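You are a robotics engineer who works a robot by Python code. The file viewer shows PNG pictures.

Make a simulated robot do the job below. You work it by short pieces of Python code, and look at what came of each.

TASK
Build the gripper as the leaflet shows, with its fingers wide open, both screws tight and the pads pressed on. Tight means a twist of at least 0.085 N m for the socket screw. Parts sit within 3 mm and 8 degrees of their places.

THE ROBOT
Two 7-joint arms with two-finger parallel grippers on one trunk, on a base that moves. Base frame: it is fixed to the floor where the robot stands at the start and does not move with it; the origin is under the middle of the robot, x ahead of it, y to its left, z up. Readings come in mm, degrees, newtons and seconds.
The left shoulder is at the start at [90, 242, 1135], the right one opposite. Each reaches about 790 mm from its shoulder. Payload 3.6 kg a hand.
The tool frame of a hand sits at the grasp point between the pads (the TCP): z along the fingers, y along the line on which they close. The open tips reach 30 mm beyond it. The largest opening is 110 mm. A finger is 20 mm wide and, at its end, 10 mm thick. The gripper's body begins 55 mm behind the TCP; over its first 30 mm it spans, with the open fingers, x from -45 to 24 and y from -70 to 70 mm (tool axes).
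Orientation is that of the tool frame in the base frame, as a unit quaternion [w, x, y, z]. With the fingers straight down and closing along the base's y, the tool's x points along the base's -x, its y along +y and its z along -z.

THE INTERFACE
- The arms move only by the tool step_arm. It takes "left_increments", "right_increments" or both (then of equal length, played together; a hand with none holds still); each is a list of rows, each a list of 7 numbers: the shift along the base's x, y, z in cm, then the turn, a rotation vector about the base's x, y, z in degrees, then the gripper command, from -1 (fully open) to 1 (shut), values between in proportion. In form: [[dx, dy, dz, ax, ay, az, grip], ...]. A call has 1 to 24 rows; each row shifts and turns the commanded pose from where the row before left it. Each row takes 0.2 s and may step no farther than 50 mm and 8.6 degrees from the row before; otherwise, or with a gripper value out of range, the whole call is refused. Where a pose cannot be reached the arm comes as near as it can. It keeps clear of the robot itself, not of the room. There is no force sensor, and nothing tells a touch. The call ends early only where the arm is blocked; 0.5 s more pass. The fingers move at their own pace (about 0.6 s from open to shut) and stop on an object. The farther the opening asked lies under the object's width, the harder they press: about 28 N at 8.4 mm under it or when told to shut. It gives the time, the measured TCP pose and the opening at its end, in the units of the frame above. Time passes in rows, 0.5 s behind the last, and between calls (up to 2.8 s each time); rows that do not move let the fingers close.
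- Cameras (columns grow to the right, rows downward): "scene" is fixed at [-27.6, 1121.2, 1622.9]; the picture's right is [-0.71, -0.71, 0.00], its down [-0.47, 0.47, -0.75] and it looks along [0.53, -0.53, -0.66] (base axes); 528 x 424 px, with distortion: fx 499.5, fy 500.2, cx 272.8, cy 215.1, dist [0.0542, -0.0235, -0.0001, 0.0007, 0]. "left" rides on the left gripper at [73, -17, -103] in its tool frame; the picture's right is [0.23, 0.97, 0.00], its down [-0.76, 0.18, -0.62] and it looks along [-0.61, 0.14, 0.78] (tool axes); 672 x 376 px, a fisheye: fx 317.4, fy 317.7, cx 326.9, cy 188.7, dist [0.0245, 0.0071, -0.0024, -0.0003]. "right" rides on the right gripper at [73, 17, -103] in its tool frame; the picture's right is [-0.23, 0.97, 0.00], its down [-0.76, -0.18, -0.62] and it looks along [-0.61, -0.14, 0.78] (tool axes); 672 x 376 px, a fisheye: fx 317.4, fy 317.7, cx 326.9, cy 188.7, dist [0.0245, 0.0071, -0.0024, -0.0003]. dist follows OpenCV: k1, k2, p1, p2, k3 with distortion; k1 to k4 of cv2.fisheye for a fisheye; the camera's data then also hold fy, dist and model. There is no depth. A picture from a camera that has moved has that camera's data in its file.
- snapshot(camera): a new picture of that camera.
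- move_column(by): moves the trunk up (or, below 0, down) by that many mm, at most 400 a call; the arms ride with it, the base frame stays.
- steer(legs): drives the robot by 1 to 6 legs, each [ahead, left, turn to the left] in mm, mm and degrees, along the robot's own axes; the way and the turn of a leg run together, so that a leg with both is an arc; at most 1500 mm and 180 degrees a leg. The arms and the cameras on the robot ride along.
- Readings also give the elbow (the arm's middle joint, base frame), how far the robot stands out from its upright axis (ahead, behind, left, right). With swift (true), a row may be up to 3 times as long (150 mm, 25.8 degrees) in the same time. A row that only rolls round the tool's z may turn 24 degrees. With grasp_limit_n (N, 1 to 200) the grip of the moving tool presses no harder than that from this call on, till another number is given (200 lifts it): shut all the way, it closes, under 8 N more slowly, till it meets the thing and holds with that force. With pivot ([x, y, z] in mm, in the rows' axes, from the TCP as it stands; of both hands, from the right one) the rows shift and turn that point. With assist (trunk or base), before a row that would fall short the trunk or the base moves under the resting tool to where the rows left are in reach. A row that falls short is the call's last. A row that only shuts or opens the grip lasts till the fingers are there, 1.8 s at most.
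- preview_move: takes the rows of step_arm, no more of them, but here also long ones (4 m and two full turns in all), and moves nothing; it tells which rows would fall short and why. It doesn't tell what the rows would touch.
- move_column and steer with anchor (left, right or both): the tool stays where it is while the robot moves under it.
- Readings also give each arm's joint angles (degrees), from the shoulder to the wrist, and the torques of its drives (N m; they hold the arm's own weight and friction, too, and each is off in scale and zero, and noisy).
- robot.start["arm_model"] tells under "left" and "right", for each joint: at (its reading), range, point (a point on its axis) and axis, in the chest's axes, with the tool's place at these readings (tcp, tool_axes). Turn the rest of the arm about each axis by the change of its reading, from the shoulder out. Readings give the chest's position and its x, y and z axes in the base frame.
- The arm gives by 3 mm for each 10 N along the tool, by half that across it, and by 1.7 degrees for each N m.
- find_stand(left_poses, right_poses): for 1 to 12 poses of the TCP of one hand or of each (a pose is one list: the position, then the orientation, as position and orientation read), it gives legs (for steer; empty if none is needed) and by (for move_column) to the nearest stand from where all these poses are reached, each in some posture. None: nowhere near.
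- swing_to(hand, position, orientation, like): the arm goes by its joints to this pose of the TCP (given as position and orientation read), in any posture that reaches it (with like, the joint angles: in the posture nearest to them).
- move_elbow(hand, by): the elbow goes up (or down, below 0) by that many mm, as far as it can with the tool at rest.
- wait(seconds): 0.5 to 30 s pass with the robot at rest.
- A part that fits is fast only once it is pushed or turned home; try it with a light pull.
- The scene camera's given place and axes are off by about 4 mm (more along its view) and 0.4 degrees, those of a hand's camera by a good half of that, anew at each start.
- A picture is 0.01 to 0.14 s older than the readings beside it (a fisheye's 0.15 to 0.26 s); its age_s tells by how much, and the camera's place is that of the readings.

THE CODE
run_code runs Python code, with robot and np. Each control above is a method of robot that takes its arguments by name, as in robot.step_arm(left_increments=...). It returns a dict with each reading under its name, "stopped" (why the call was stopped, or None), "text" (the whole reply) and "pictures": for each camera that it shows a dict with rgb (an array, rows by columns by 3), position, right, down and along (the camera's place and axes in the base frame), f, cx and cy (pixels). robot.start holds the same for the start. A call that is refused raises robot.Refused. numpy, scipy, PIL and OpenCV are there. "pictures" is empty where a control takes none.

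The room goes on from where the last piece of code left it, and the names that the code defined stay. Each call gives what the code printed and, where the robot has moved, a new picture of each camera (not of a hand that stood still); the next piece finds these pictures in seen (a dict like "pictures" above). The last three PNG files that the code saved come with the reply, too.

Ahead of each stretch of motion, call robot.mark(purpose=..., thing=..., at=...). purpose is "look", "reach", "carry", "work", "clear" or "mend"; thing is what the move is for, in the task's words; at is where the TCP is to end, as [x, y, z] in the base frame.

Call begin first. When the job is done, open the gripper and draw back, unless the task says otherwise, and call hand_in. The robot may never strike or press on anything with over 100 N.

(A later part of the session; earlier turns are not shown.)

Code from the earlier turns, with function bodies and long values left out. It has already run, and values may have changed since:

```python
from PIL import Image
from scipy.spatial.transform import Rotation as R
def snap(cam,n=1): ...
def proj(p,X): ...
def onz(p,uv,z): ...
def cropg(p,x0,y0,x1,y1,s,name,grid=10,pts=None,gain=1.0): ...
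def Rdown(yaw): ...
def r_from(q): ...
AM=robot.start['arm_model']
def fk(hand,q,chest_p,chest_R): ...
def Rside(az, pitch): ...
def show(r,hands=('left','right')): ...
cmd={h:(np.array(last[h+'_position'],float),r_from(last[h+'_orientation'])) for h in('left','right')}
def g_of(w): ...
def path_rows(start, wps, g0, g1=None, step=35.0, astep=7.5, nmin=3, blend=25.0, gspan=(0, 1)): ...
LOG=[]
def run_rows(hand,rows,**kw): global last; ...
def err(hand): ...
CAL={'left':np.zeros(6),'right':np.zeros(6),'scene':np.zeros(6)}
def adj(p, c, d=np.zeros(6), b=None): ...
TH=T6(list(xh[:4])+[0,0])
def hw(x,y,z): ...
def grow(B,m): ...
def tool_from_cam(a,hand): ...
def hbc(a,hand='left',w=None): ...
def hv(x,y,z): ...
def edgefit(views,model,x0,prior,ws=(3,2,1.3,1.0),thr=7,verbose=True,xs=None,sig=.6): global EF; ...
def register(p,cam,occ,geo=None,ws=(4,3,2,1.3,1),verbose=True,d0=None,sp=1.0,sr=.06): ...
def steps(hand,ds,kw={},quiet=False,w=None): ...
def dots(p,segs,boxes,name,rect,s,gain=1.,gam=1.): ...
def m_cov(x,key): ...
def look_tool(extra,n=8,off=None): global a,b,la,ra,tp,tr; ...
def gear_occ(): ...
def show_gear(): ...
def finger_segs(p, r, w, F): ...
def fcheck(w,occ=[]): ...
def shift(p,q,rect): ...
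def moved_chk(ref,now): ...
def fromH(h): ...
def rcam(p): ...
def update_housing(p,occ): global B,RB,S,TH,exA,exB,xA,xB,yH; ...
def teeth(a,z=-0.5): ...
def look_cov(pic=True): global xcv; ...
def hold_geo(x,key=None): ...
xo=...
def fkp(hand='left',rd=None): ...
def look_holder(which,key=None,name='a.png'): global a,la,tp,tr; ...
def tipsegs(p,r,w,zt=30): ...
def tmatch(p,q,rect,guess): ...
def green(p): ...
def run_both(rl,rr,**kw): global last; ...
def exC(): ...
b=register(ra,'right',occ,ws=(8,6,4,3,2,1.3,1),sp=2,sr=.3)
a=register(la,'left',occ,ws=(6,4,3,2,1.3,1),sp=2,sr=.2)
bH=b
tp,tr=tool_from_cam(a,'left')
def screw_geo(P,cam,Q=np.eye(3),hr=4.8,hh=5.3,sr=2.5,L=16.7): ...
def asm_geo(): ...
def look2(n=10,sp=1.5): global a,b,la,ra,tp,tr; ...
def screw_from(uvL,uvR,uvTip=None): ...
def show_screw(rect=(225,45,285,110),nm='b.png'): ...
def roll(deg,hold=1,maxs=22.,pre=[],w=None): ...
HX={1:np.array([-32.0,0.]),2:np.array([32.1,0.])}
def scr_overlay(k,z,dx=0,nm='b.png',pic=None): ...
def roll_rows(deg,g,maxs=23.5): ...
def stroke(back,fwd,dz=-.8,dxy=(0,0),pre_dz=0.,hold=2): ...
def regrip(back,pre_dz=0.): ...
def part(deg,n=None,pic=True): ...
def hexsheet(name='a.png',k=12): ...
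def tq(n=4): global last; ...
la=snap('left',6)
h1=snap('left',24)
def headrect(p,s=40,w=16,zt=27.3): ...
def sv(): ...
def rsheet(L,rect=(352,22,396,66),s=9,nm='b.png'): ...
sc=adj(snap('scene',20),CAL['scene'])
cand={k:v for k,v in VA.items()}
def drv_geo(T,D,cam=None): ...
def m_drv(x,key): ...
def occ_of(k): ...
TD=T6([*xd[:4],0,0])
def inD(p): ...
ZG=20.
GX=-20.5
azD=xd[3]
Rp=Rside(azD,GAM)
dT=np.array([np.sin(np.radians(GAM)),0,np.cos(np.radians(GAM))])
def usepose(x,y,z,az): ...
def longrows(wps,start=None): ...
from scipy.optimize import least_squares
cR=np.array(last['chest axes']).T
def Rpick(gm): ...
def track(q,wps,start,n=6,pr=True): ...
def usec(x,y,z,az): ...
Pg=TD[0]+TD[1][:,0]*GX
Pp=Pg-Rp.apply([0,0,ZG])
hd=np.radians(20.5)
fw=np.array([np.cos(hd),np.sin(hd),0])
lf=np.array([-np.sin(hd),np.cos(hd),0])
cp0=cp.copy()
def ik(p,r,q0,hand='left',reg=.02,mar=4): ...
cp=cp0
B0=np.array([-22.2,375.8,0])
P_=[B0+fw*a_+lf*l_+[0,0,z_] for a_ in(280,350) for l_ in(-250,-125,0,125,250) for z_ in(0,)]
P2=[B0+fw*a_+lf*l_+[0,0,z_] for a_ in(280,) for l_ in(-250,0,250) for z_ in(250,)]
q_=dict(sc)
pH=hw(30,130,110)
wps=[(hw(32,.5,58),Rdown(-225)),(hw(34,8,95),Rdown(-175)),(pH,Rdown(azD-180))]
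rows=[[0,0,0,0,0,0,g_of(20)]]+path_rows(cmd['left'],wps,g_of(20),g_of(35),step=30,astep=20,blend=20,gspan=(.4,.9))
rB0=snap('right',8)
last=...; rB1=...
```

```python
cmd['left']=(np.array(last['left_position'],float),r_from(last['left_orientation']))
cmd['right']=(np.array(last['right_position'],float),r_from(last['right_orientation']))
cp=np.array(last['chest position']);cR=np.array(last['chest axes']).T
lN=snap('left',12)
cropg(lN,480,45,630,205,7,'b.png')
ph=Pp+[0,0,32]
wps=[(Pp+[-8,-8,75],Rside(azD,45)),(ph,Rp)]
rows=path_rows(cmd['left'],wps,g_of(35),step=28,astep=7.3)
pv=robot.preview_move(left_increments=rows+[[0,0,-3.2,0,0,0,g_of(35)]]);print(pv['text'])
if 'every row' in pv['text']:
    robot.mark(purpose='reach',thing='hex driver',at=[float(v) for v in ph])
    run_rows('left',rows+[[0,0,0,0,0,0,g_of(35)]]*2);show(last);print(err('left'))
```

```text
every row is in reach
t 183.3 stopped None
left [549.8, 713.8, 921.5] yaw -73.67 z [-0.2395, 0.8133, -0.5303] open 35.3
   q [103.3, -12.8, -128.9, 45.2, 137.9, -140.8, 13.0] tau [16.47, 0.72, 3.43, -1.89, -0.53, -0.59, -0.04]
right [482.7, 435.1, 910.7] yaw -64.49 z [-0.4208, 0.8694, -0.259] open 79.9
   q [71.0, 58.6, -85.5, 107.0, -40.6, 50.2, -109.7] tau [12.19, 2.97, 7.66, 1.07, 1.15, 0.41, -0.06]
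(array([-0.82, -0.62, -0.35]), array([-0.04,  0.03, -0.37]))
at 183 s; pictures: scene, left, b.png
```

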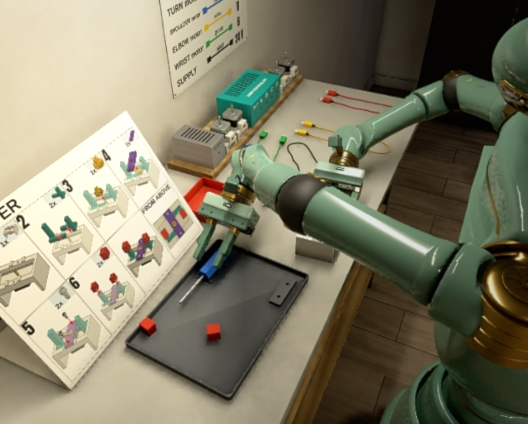

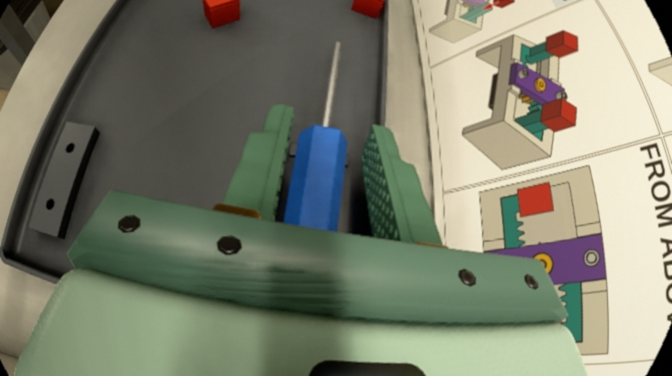

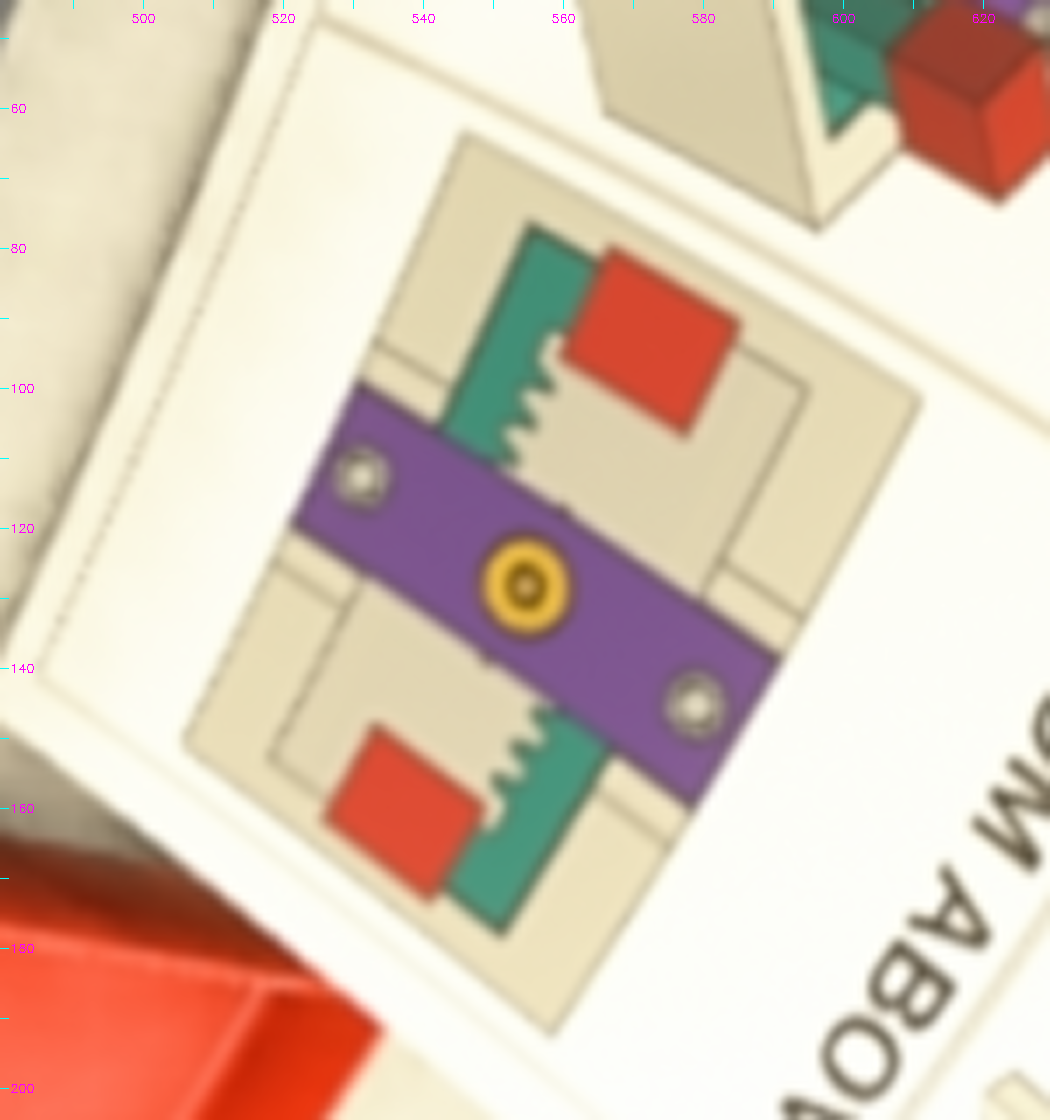

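```python
def drvS(T,cam):
    S,B=drv_geo(T,[13.85,90.5,75,2.3],cam);return S,B
def look_drv(name='a.png',extra=True):
    global la,a,tp,tr
    la=snap('left',12);a0=adj(la,CAL['left'])
    S,B=drvS(TD,a0['position'])
    if extra:
        s2,b2=hold_geo(xo,'two');S=np.r_[S,s2[:8]];B=B+b2[:1]
    a=register(la,'left',grow(hbc(a0),1),geo=(S,B),ws=(4,3,2,1.3,1),sp=1.5,sr=.2)
    tp,tr=tool_from_cam(a,'left')
    print('tcp in D',inD(tp),'want',inD(Pp),'reading',inD(last['left_position']),'fk',inD(fkp()),'cmd',inD(cmd['left'][0]),EF['sd'])
    print('axis in tool',tr.inv().apply(TD[1][:,0]),'grasp pt',tr.inv().apply(Pg-tp))
    dots(a,S,B+hbc(a),name,(250,0,410,240),5,gam=.7)
look_drv();lD0=a
rN=snap('right',8);print(shift(rB1,rN,(260,160,425,215)),shift(rB1,rN,(590,130,660,230)),last['chest position'])
Image.fromarray(rN['rgb']).resize((1344,752),Image.BICUBIC).save('b.png')
```

```text
reg left [ 0.34  0.05 -0.02  0.12 -0.03 -0.24] [385] 0.27
tcp in D [-36.8   0.7  41.7] want [-37.5   0.   10.6] reading [-37.8   1.   42.2] fk [-39.1   1.   44.1] cmd [-37.5   0.   42.6] [0.3  0.47 0.28 0.16 0.1  0.05]
axis in tool [ 0.53 -0.01  0.85] grasp pt [-26.72   0.61  35.94]
[-0.12  0.07  0.98] [-1.69 -1.31  0.98] [104.7, 418.2, 1142.1]
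at 183 s; pictures: a.png, b.png
```

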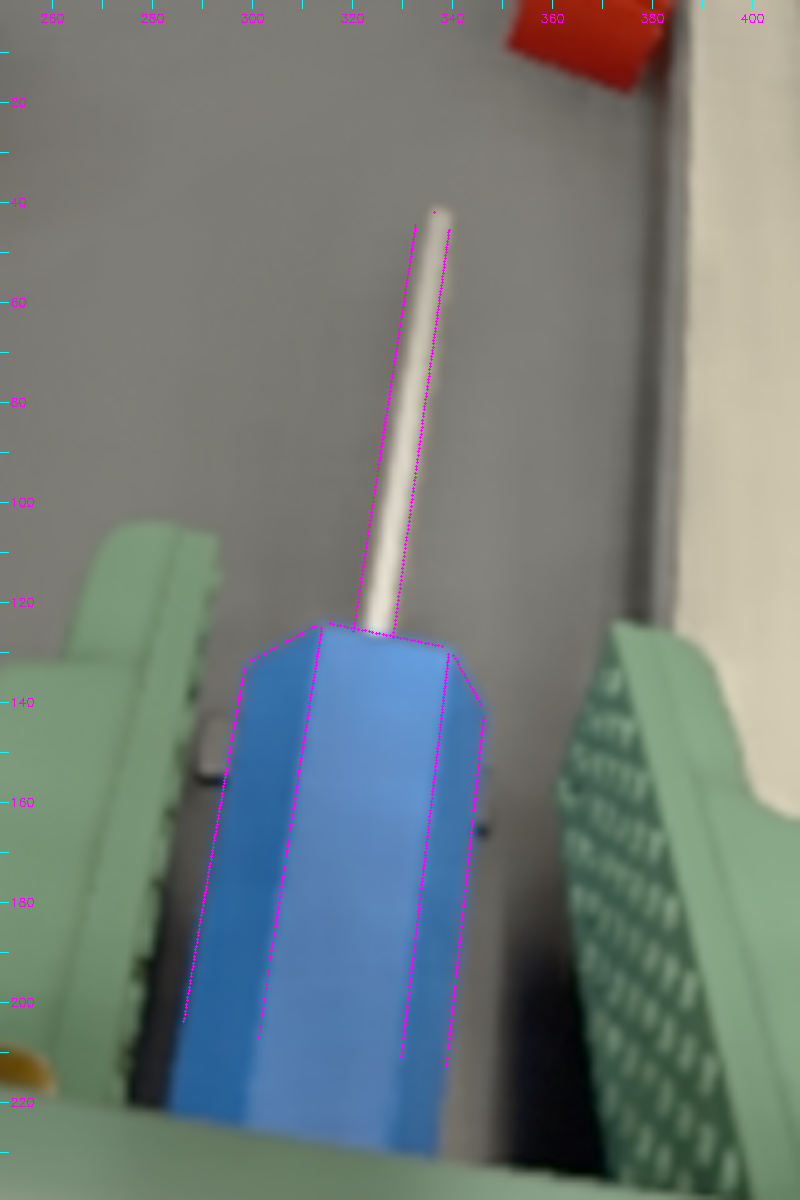

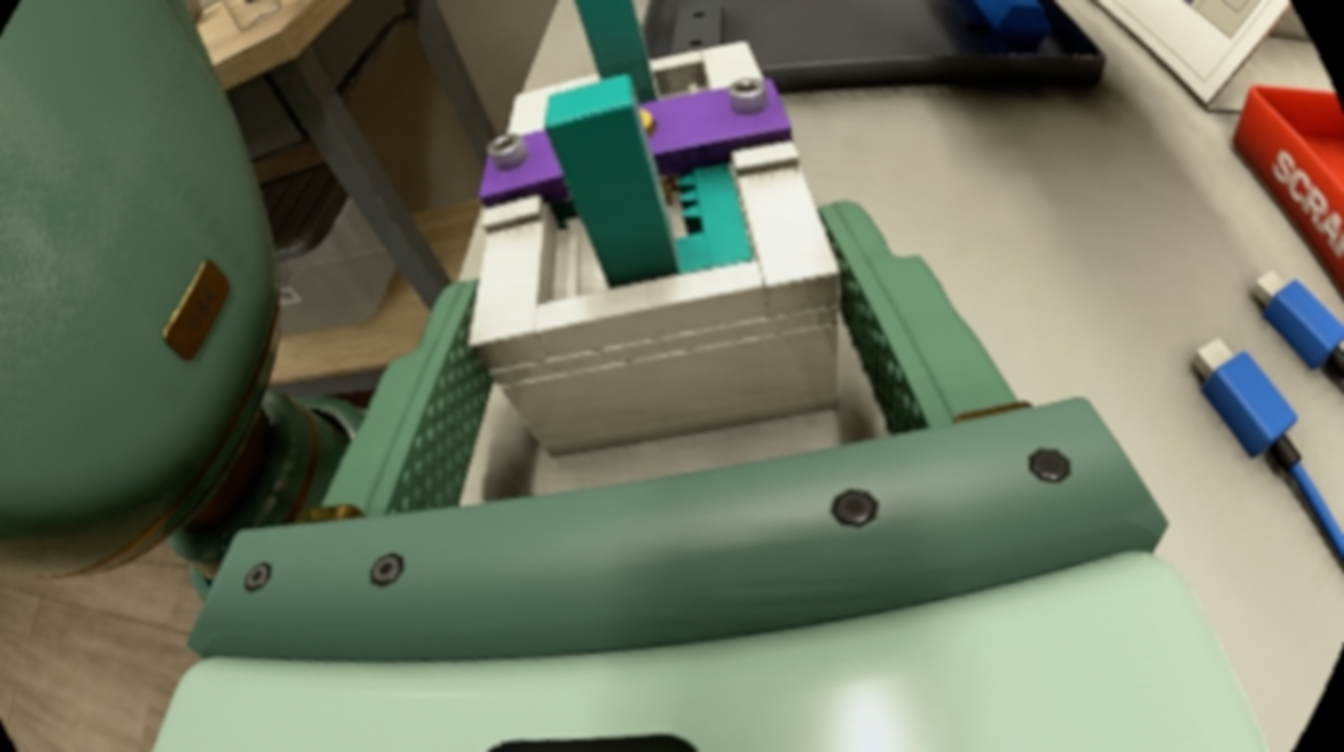

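```python
for z in(866,869,872):
    print(z,[inD(onz(a,uv,z)) for uv in[(290.5,143),(289.3,154.3),(290,156.5),(346,166)]])
cropg(a,275,125,315,170,18,'a.png',gain=2)
cropg(h1,25,105,65,180,12,'b.png',gain=1.5)
cropg(cand['l2'],290,65,330,130,14,'c.png',gain=1.5)
```

```text
866 [array([ -0.9,  17.1, -13.3]), array([ -8.3,  16.6, -13.3]), array([ -9.6,  16. , -13.3]), array([ -8.9, -17.9, -13.3])]
869 [array([ -2.4,  17.1, -10.3]), array([ -9.7,  16.6, -10.3]), array([-11. ,  16. , -10.3]), array([-10.3, -17.3, -10.3])]
872 [array([-3.9, 17.2, -7.3]), array([-11.1,  16.7,  -7.3]), array([-12.4,  16.1,  -7.3]), array([-11.7, -16.6,  -7.3])]
at 183 s; pictures: a.png, b.png, c.png
```

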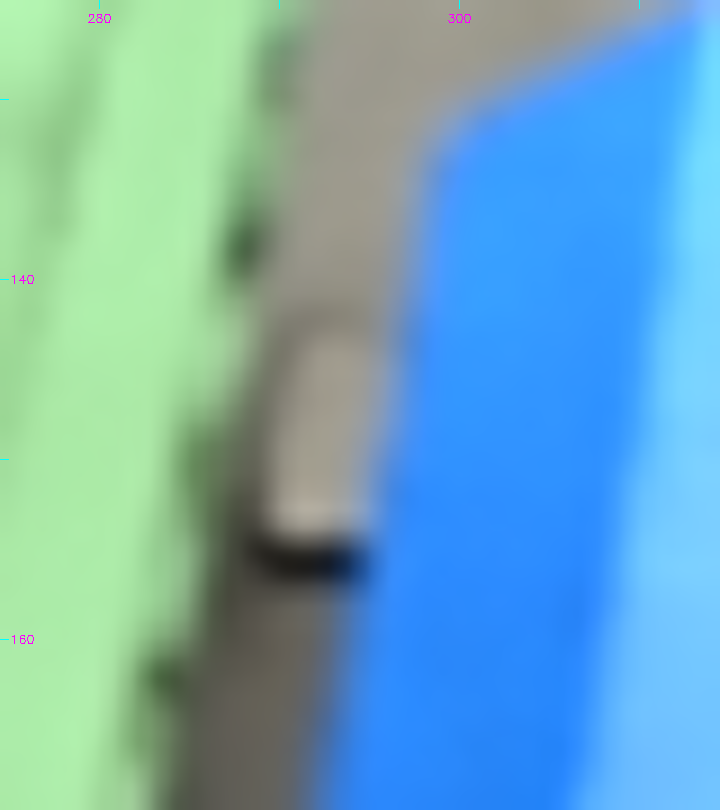

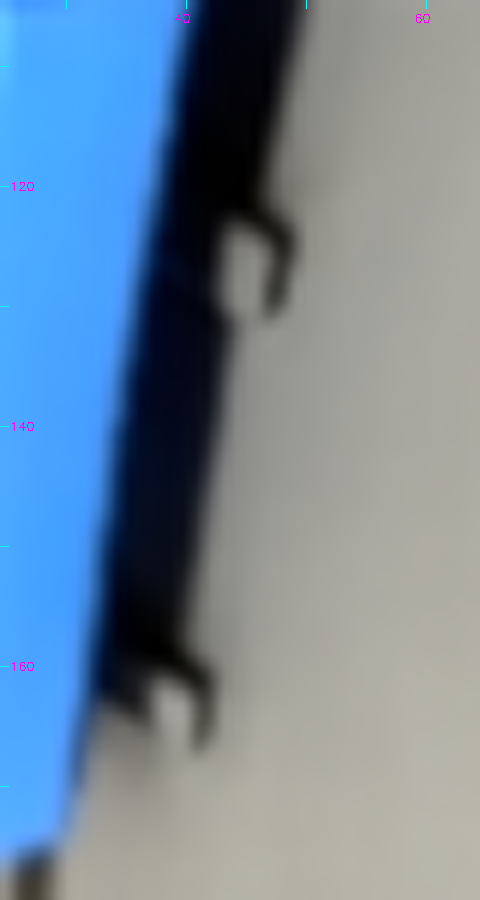

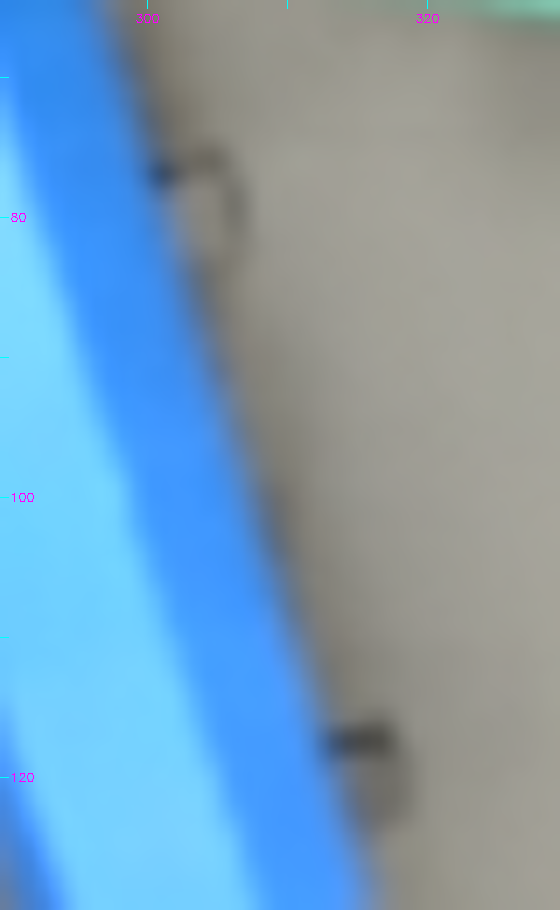

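```python
GX=-18.5;Pg=TD[0]+TD[1][:,0]*GX;Pp=Pg-Rp.apply([0,0,ZG])
d=Pp+[0,0,.9]-tp
robot.mark(purpose='reach',thing='hex driver',at=[float(v) for v in cmd['left'][0]+d])
steps('left',[np.r_[d[:2]*.5,d[2]*.25,.15],np.r_[d[:2]*.5,d[2]*.35,.15],[0,0,d[2]*.25],[0,0,d[2]*.15],[0,0,0],[0,0,0]])
look_drv()
```

```text
t 184.8 stopped None
left [552.2, 713.3, 892.0] yaw -72.99 z [-0.2505, 0.8093, -0.5313] open 35.3
   q [95.7, -14.0, -124.6, 37.5, 129.4, -140.8, 10.8] tau [15.94, -1.06, 2.96, -1.78, -0.55, -0.65, -0.03]
   err [ 1.35 -2.63  0.35] [-0.11  0.06  0.09]
reg left [-0.34  0.64 -0.63 -0.09  0.1  -0.1 ] [548] 0.13
tcp in D [-35.2  -0.5  11.4] want [-35.5   0.   10.6] reading [-39.   -1.2  12.7] fk [-37.8  -1.   12.6] cmd [-36.1  -0.7  12.4] [0.16 0.29 0.17 0.11 0.06 0.04]
axis in tool [0.53 0.   0.85] grasp pt [-0.8  -0.43 20.26]
at 185 s; pictures: scene, left, a.png
```

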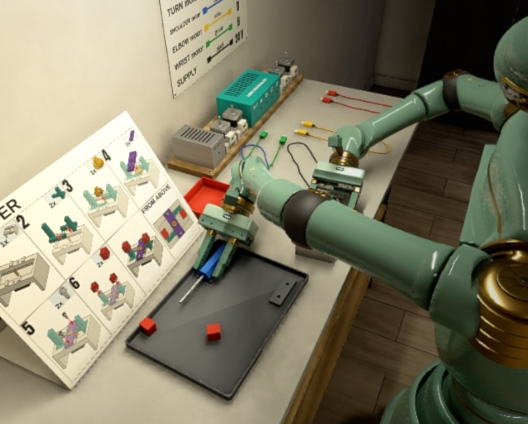

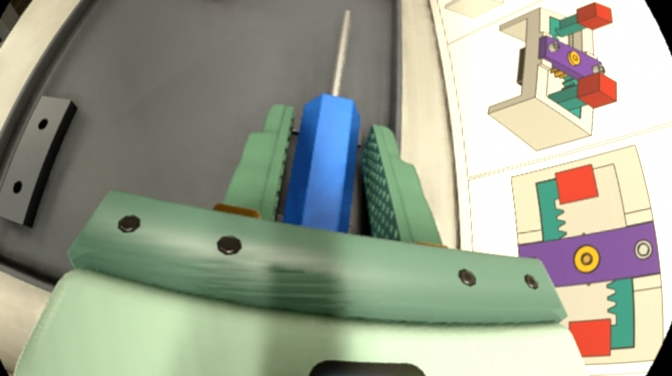

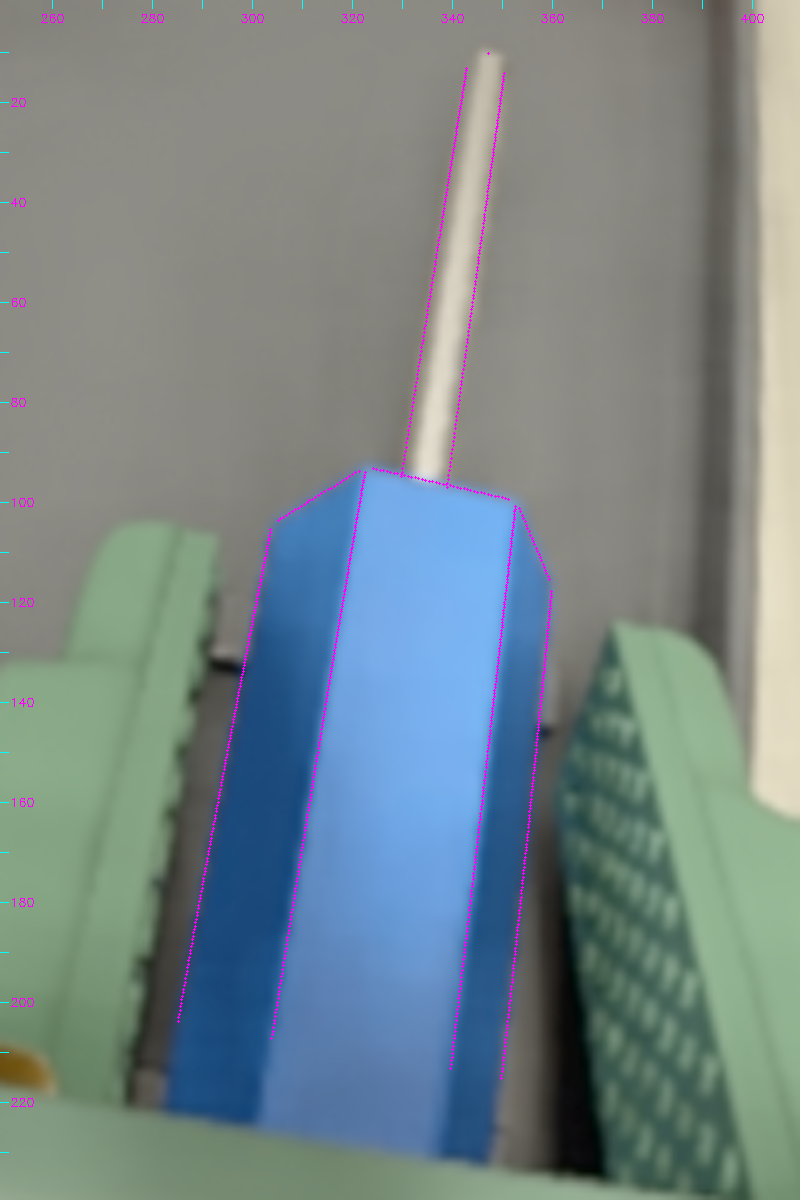

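```python
steps('left',[TD[1]@np.array([0,.4,1.2])],w=0)
steps('left',[[0,0,0]],quiet=True)
cmdPick=cmd['left'];tpPick=None
def m_dt(x,key):
    # driver pose in tool frame: x = handle front (3), pitch(gamma), skew, roll
    Q=R.from_euler('y',-(90-x[3]),degrees=True)*R.from_euler('z',x[4],degrees=True)*R.from_euler('x',180+x[5],degrees=True)
    T=(tp+tr.apply(x[:3]),(tr*Q).as_matrix());S,B=drv_geo(T,[13.85,90.5,75,x[6]],a['position'])
    return S,B
def dt_axis(x):
    Q=R.from_euler('y',-(90-x[3]),degrees=True)*R.from_euler('z',x[4],degrees=True);d=Q.apply([1,0,0]);return d,np.array(x[:3])+75*d
def fit_dt(x0,name='a.png',pr=[1,.3,1,1,.5,5,0],ws=(3,2,1.3,1)):
    x=edgefit([(a,grow(hbc(a),.3))],m_dt,x0,pr,ws=ws,thr=4)
    S,B=m_dt(x,None);dots(a,S,B+hbc(a),name,(250,0,410,240),5,gam=.7);print('axis,tip',*dt_axis(x));return x
look_drv();tpPick=(tp,tr)
f0=tr.inv().apply(TD[0]-tp);print(f0)
xt=fit_dt([*f0,32,0,0,1.9])
```

```text
t 185.5 stopped None
left [550.9, 716.1, 892.2] yaw -72.90 z [-0.2526, 0.8098, -0.5296] open 27.0
   q [96.1, -13.6, -124.7, 38.4, 129.9, -141.0, 11.4] tau [16.04, -0.19, 3.17, -1.43, -0.57, -0.73, -0.05]
   err [ 0.44  0.29 -0.65] [-0.01  0.1   0.2 ]
reg left [ 0.13  0.76 -0.94  0.01  0.24 -0.41] [431] 0.13
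tcp in D [-35.4  -0.2  11.9] want [-35.5   0.   10.6] reading [-36.   -0.6  12.9] fk [-36.6  -0.5  13.8] cmd [-36.1  -0.3  13.6] [0.18 0.29 0.19 0.11 0.07 0.04]
axis in tool [ 0.53 -0.    0.85] grasp pt [-1.21 -0.2  20.59]
[ 8.54 -0.23 36.31]
n [336] mad px 0.14 
 x [ 9.23 -0.42 34.52 32.08  0.07  0.16  1.9 ] 
 sd [0.14 0.07 0.37 0.28 0.06 0.21 0.  ]
axis,tip [0.53 0.   0.85] [49.07 -0.32 98.07]
at 186 s; pictures: scene, left, a.png
```

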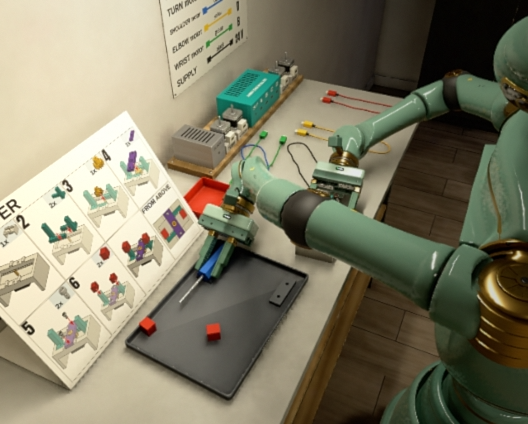

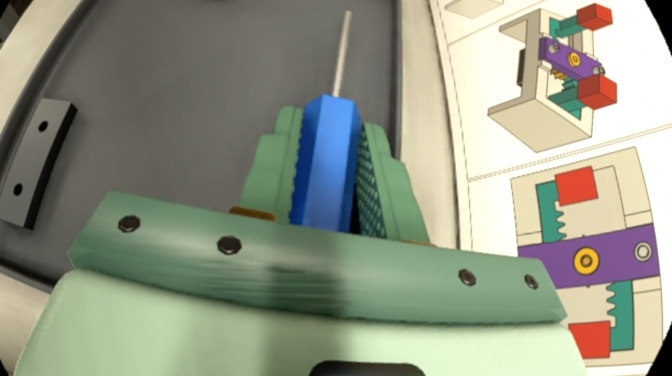

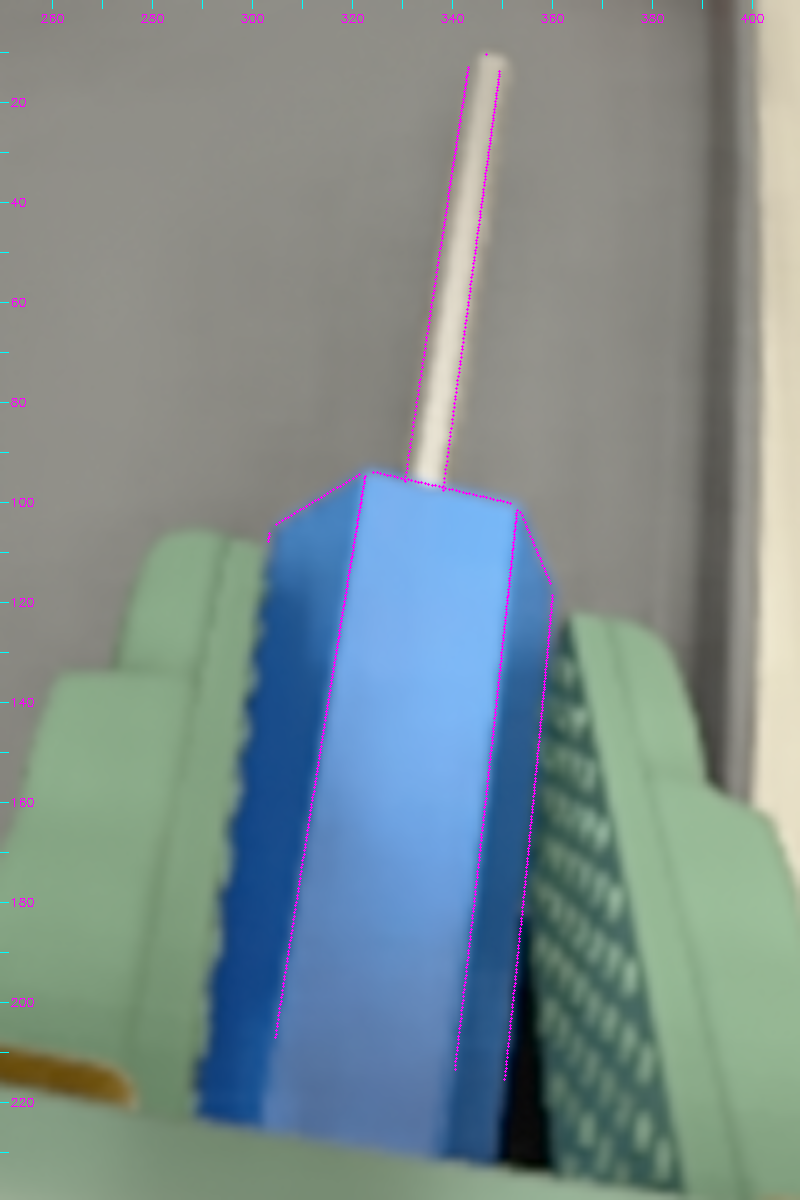

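```python
TIP=np.array([48.5,0,99.6]);GP=TIP-dT*93.5
def bygrasp(p,r): return np.array(p,float)-r.apply(GP),r
def trace(rows,start=None,pr=True):
    p,r=start or cmd['left'];out=[]
    for x in rows:
        p=p+np.array(x[:3])*10;r=R.from_rotvec(np.radians(x[3:6]))*r
        o=[(q-TH[0])@TH[1] for q in(p+r.apply(TIP),p,p+r.apply([0,0,-190]),p+r.apply([73,-17,-103]))];out.append(o)
        if pr: print(*[np.round(v) for v in o])
    return np.array(out)
p0,r0=cmd['left']
wps=[(p0+[0,0,35],r0),bygrasp([528,715,995],Rside(116,75)),bygrasp(hw(58,125,135),Rside(150,112)),usepose(34,28,32,182),usepose(32.2,-.2,19,190)]
rows=path_rows(cmd['left'],wps,1.,step=30,astep=7.6,blend=18)
print(len(rows));trace(rows)
print(robot.preview_move(left_increments=rows[:24])['text'])
print(robot.preview_move(left_increments=longrows(wps+[usepose(32.2,-.2,10,190),usepose(32.2,-.2,10,150),usepose(32.2,-.2,10,100)]))['text'])
```

```text
21
[197. 267. -17.] [181. 158.  -6.] [157.  -1.  95.] [157. 112. 111.]
[196. 267.   3.] [180. 158.  17.] [157.   1. 121.] [156. 115. 135.]
[190. 265.   6.] [177. 159.  33.] [159.  16. 157.] [155. 130. 156.]
[183. 262.   7.] [173. 160.  48.] [160.  33. 189.] [153. 147. 173.]
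[177. 257.   9.] [170. 161.  63.] [161.  52. 219.] [151. 163. 189.]
[170. 250.  12.] [166. 161.  78.] [161.  74. 246.] [148. 179. 203.]
[164. 242.  16.] [163. 162.  93.] [161.  97. 271.] [145. 195. 214.]
[153. 231.  19.] [155. 161. 105.] [155. 117. 290.] [135. 208. 222.]
[135. 218.  21.] [139. 157. 113.] [137. 130. 301.] [112. 212. 224.]
[117. 204.  23.] [123. 152. 120.] [117. 143. 310.] [ 88. 215. 226.]
[ 99. 190.  26.] [107. 148. 128.] [ 95. 155. 317.] [ 63. 216. 226.]
[ 83. 175.  30.] [ 91. 143. 136.] [ 72. 167. 323.] [ 38. 216. 225.]
[ 68. 159.  35.] [ 75. 138. 143.] [ 48. 178. 327.] [ 13. 215. 224.]
[ 54. 144.  40.] [ 59. 133. 150.] [ 23. 187. 329.] [-12. 211. 222.]
[ 46. 122.  41.] [ 49. 118. 152.] [  1. 176. 326.] [-32. 191. 217.]
[43. 97. 39.] [ 42.  96. 149.] [-18. 151. 321.] [-50. 160. 210.]
[39. 73. 36.] [ 36.  74. 147.] [-37. 125. 315.] [-65. 127. 204.]
[36. 48. 34.] [ 29.  51. 144.] [-55.  97. 309.] [-80.  93. 197.]
[34. 24. 30.] [ 23.  28. 140.] [-70.  67. 301.] [-91.  57. 188.]
[33.  7. 23.] [ 22.  11. 133.] [-74.  42. 294.] [-95.  30. 181.]
[32. -0. 19.] [ 21.   3. 129.] [-76.  30. 290.] [-96.  18. 178.]
every row is in reach
every row is in reach
at 186 s; pictures: scene
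```

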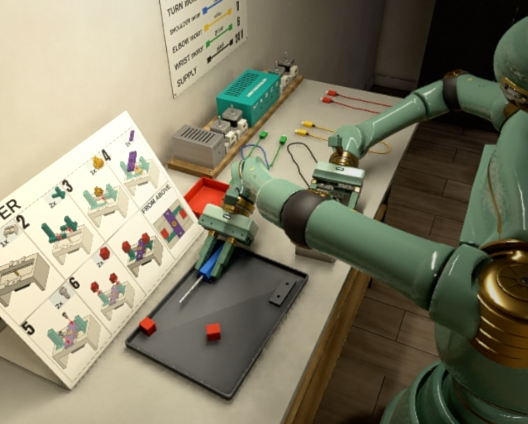

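```python
robot.mark(purpose='carry',thing='hex driver',at=[float(v) for v in wps[-1][0]])
run_rows('left',rows+[[0,0,0,0,0,0,1.]]*2);show(last);print(err('left'))
la=snap('left',12);ra=snap('right',12)
cropg(la,250,0,430,130,7,'a.png',gain=1.1);cropg(ra,330,0,420,80,12,'b.png',gain=1.3)
```

```text
t 190.5 stopped None
left [473.8, 505.8, 1040.8] yaw 10.08 z [0.5202, 0.0963, -0.8486] open 26.9
   q [128.4, 6.4, -102.9, 113.1, 105.4, -88.5, 125.5] tau [11.2, 3.06, 6.98, -1.48, -0.56, -0.18, -0.06]
right [482.6, 435.1, 910.6] yaw -64.49 z [-0.4208, 0.8694, -0.259] open 79.9
   q [70.1, 57.9, -85.6, 105.8, -40.4, 50.5, -110.7] tau [12.96, 3.7, 7.43, 1.18, 1.11, 0.41, -0.03]
(array([ 0.95, -1.16, -0.1 ]), array([0.17, 0.09, 0.19]))
at 191 s; pictures: scene, left, a.png, b.png
```

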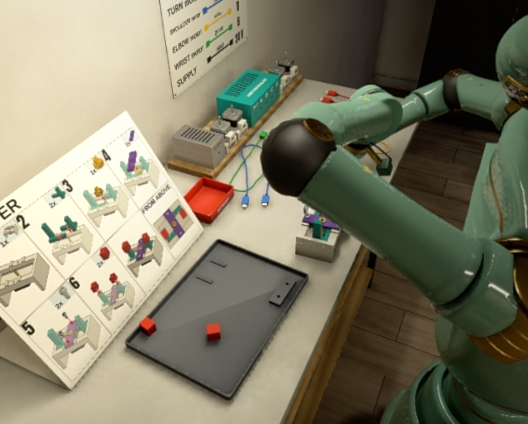

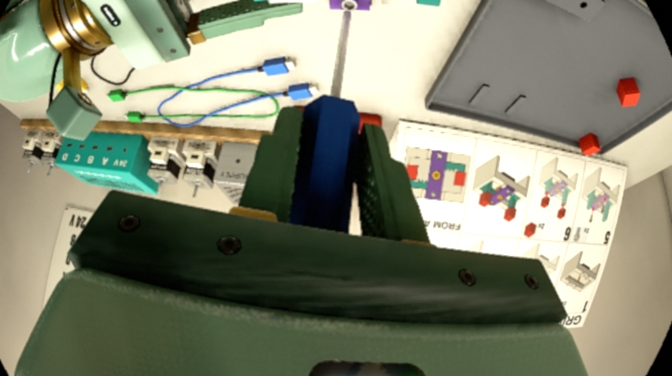

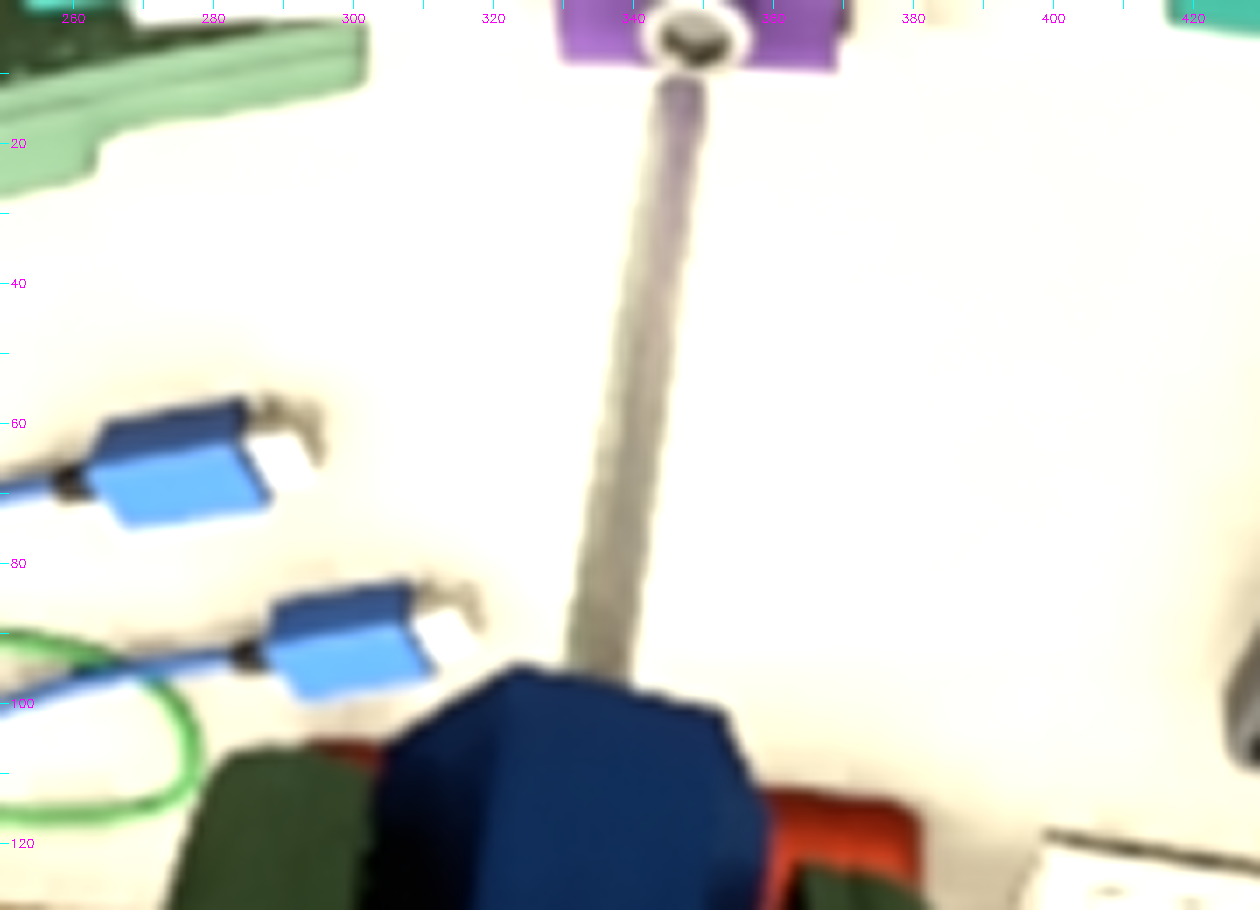

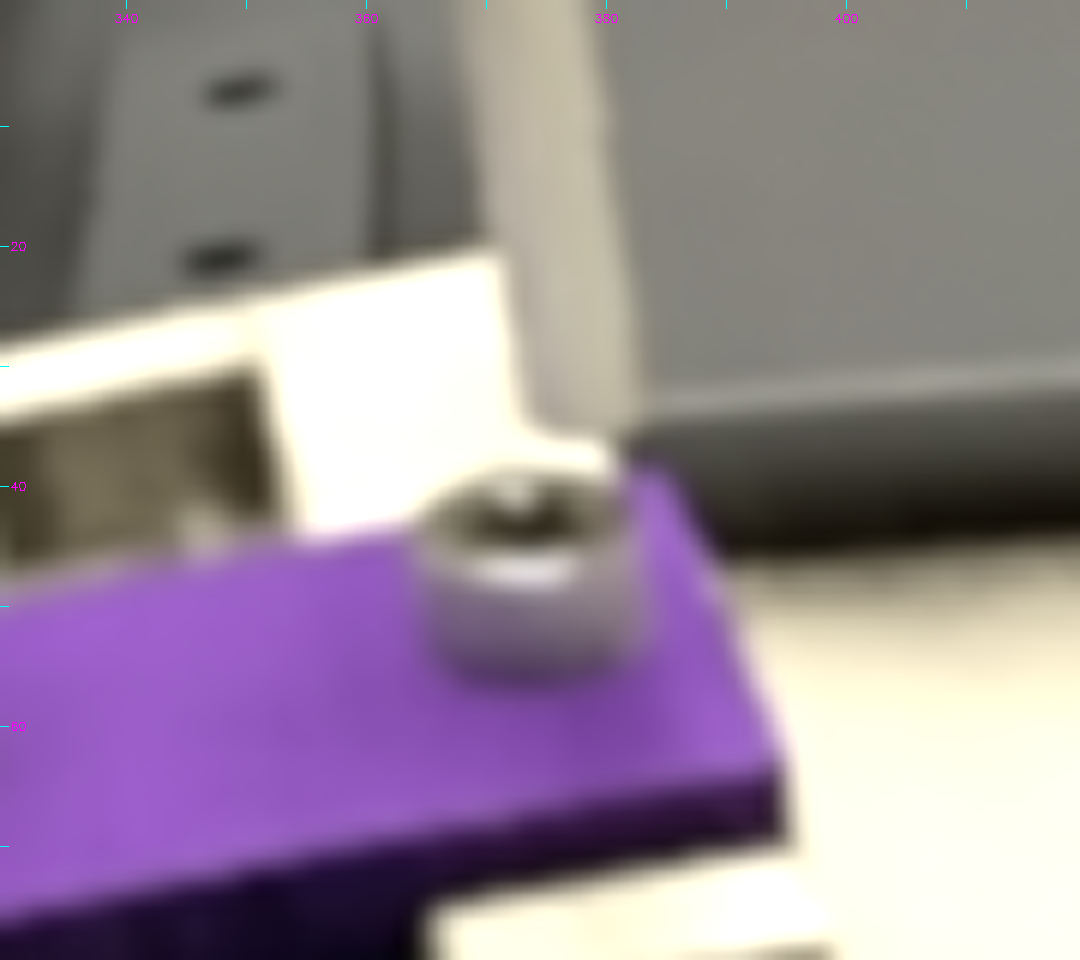

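```python
def cams():
    global a,b
    a=adj(la,CAL['left']);b=dict(ra);b.update({k:bH[k] for k in('position','right','down','along')})
def offs(k,dL,dR):
    cams();P=hw(*HX[k],13);J=[]
    for c in(a,b):
        J.append(np.stack([(proj(c,(P+TH[1][:,i])[None])-proj(c,P[None]))[0] for i in range(3)],1))
    J=np.concatenate(J);y=np.r_[dL,dR];ok=~np.isnan(y);s=np.linalg.lstsq(J[ok],y[ok],rcond=None)[0]
    print('tip-socket H',s,'res',J[ok]@s-y[ok]);return s,J
s,J=offs(2,(346.6-349,12.9-4.8),(377.6-373.2,34.2-42.6));print(J)
def tipH(src='read'):
    if src=='cmd': p,r=cmd['left']
    elif src=='fk':
        p,M,_=fk('left',last['left_joint angles'],np.array(last['chest position']),np.array(last['chest axes']).T);r=R.from_matrix(M)
    else: p,r=np.array(last['left_position']),r_from(last['left_orientation'])
    return (p+r.apply(TIP)-TH[0])@TH[1]
print(tipH(),tipH('fk'),tipH('cmd'),'socket proj',proj(a,hw(*HX[2],13)[None]),proj(b,hw(*HX[2],13)[None]))
t_,r_=tool_from_cam(a,'left');print('tip proj',proj(a,(t_+r_.apply(TIP))[None]),proj(b,(t_+r_.apply(TIP))[None]), 'axis',r_.apply(dT)@TH[1])
cropg(la,332,0,366,26,30,'a.png',gain=.9)
lDr=[la];rDr=[ra]
```

```text
tip-socket H [ 2.76 -1.16  5.05] res [-0.   -0.02  0.01 -0.01]
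[[ 0.03  1.61 -0.12]
 [ 1.24  0.06  0.94]
 [ 1.94 -0.33 -0.26]
 [-0.35 -0.91 -1.68]]
[32.55 -1.24 18.89] [31.77 -0.88 20.54] [32.2 -0.2 19. ] socket proj [[349.5    8.03]] [[373.6   44.92]]
tip proj [[346.65  12.95]] [[372.29  36.84]] axis [-0.  0. -1.]
at 191 s; pictures: a.png
```

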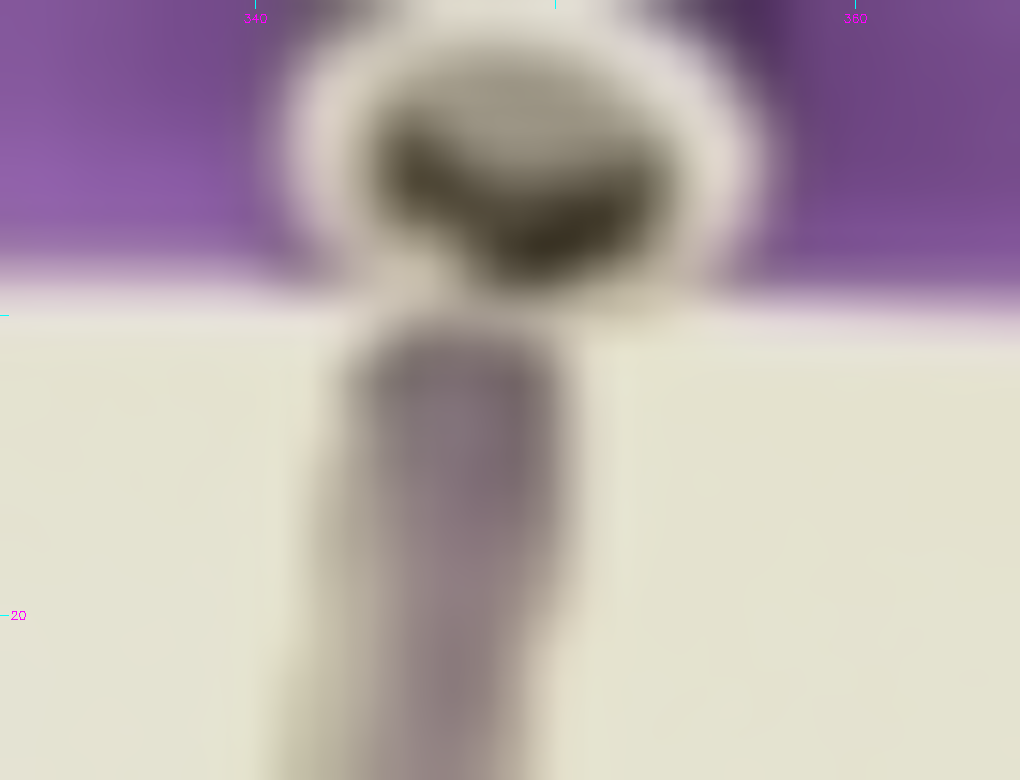

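```python
def tmove(L,hold=2,quiet=False):
    # L: list of (dx,dy,dz,dyaw) of the driver's tip in H axes
    p,r=cmd['left'];t=p+r.apply(TIP);rows=[]
    for dx,dy,dz,da in L:
        t=t+hv(dx,dy,dz);r2=R.from_euler('z',da,degrees=True)*r;p2=t-r2.apply(TIP)
        rows.append([*map(float,(p2-p)/10),0,0,float(da),1.]);p,r=p2,r2
    run_rows('left',rows+[[0,0,0,0,0,0,1.]]*hold)
    M=cmd['left'][1].as_matrix()
    if not quiet: print('t',last['t'],'az %.1f'%(np.degrees(np.arctan2(M[1,0],M[0,0]))%360),'tip cmd',tipH('cmd'),'fk',tipH('fk'),'tauL',last['left_joint torques'],'tauR',last['right_joint torques'],'open',last['left_opening'],last['stopped'])
def tview(k,n=12):
    global la,ra
    la=snap('left',n);ra=snap('right',n);lDr.append(la);rDr.append(ra)
    c=(373,40) if k==2 else (253,68)
    A=cropg(la,328,0,368,40,17,'a.png',gain=.9);B=cropg(ra,c[0]-20,c[1]-22,c[0]+20,c[1]+18,17,'a.png',gain=1.2)
    Image.fromarray(np.concatenate([A,B],1)).save('a.png')
robot.mark(purpose='work',thing='socket screw',at=[float(v) for v in cmd['left'][0]+hv(-2.8,1.2,-3.3)])
tmove([(-1.4,.6,-1,-4),(-1.0,.4,-1.3,-4),(-.4,.2,-1,-2)],hold=3)
tview(2)
```

```text
t 191.8 az 180.0 tip cmd [29.4  1.  15.7] fk [28.16  0.5  17.35] tauL [11.84, 1.62, 7.11, -1.54, -0.48, -0.19, -0.01] tauR [12.93, 3.6, 7.52, 1.35, 1.08, 0.34, 0.01] open 26.9 None
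at 192 s; pictures: scene, left, a.png
```

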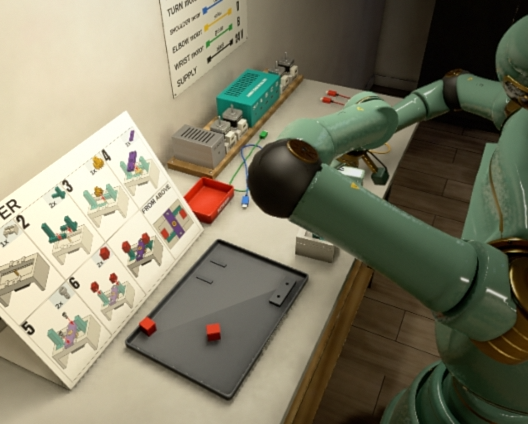

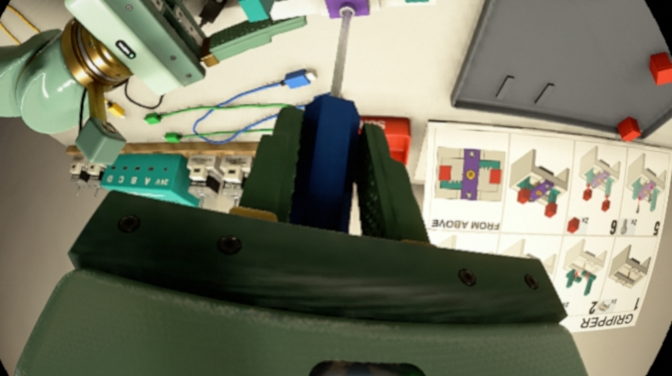

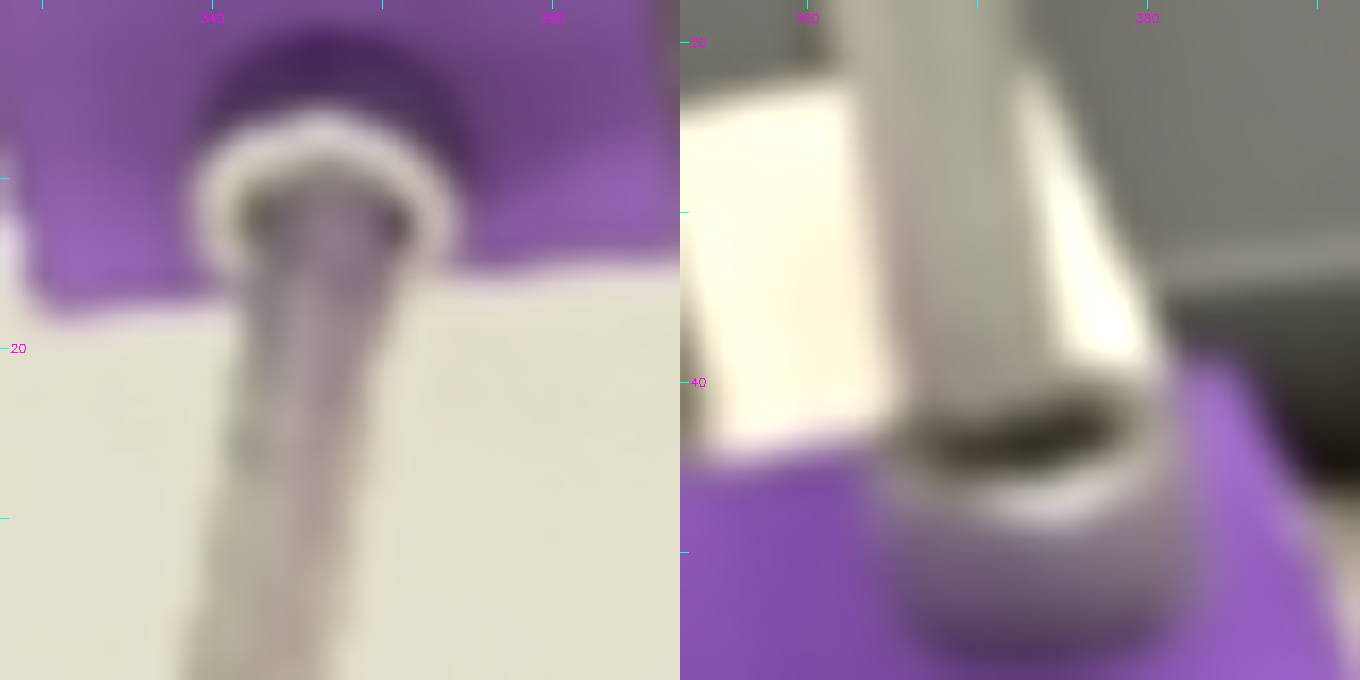

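```python
s,J=offs(2,(346.6-346.4,12.9-12.2),(370.2-373,40.2-42.8))
```

```text
tip-socket H [-1.04  0.39  1.69] res [-0.13 -0.38  0.22 -0.24]
at 192 s; pictures: none, as the robot has not moved
```

```python
tmove([(.8,-.3,-.6,0),(0,0,-1.3,0),(0,0,-1.3,0)],hold=3)
tview(2)
```

```text
t 193.1 az 180.0 tip cmd [30.2  0.7 12.5] fk [29.62  0.03 14.96] tauL [10.21, 1.7, 5.58, -0.73, 0.18, 0.06, -0.02] tauR [13.38, 3.26, 7.31, 1.18, 0.91, 0.52, 0.11] open 26.9 None
at 193 s; pictures: scene, a.png
```

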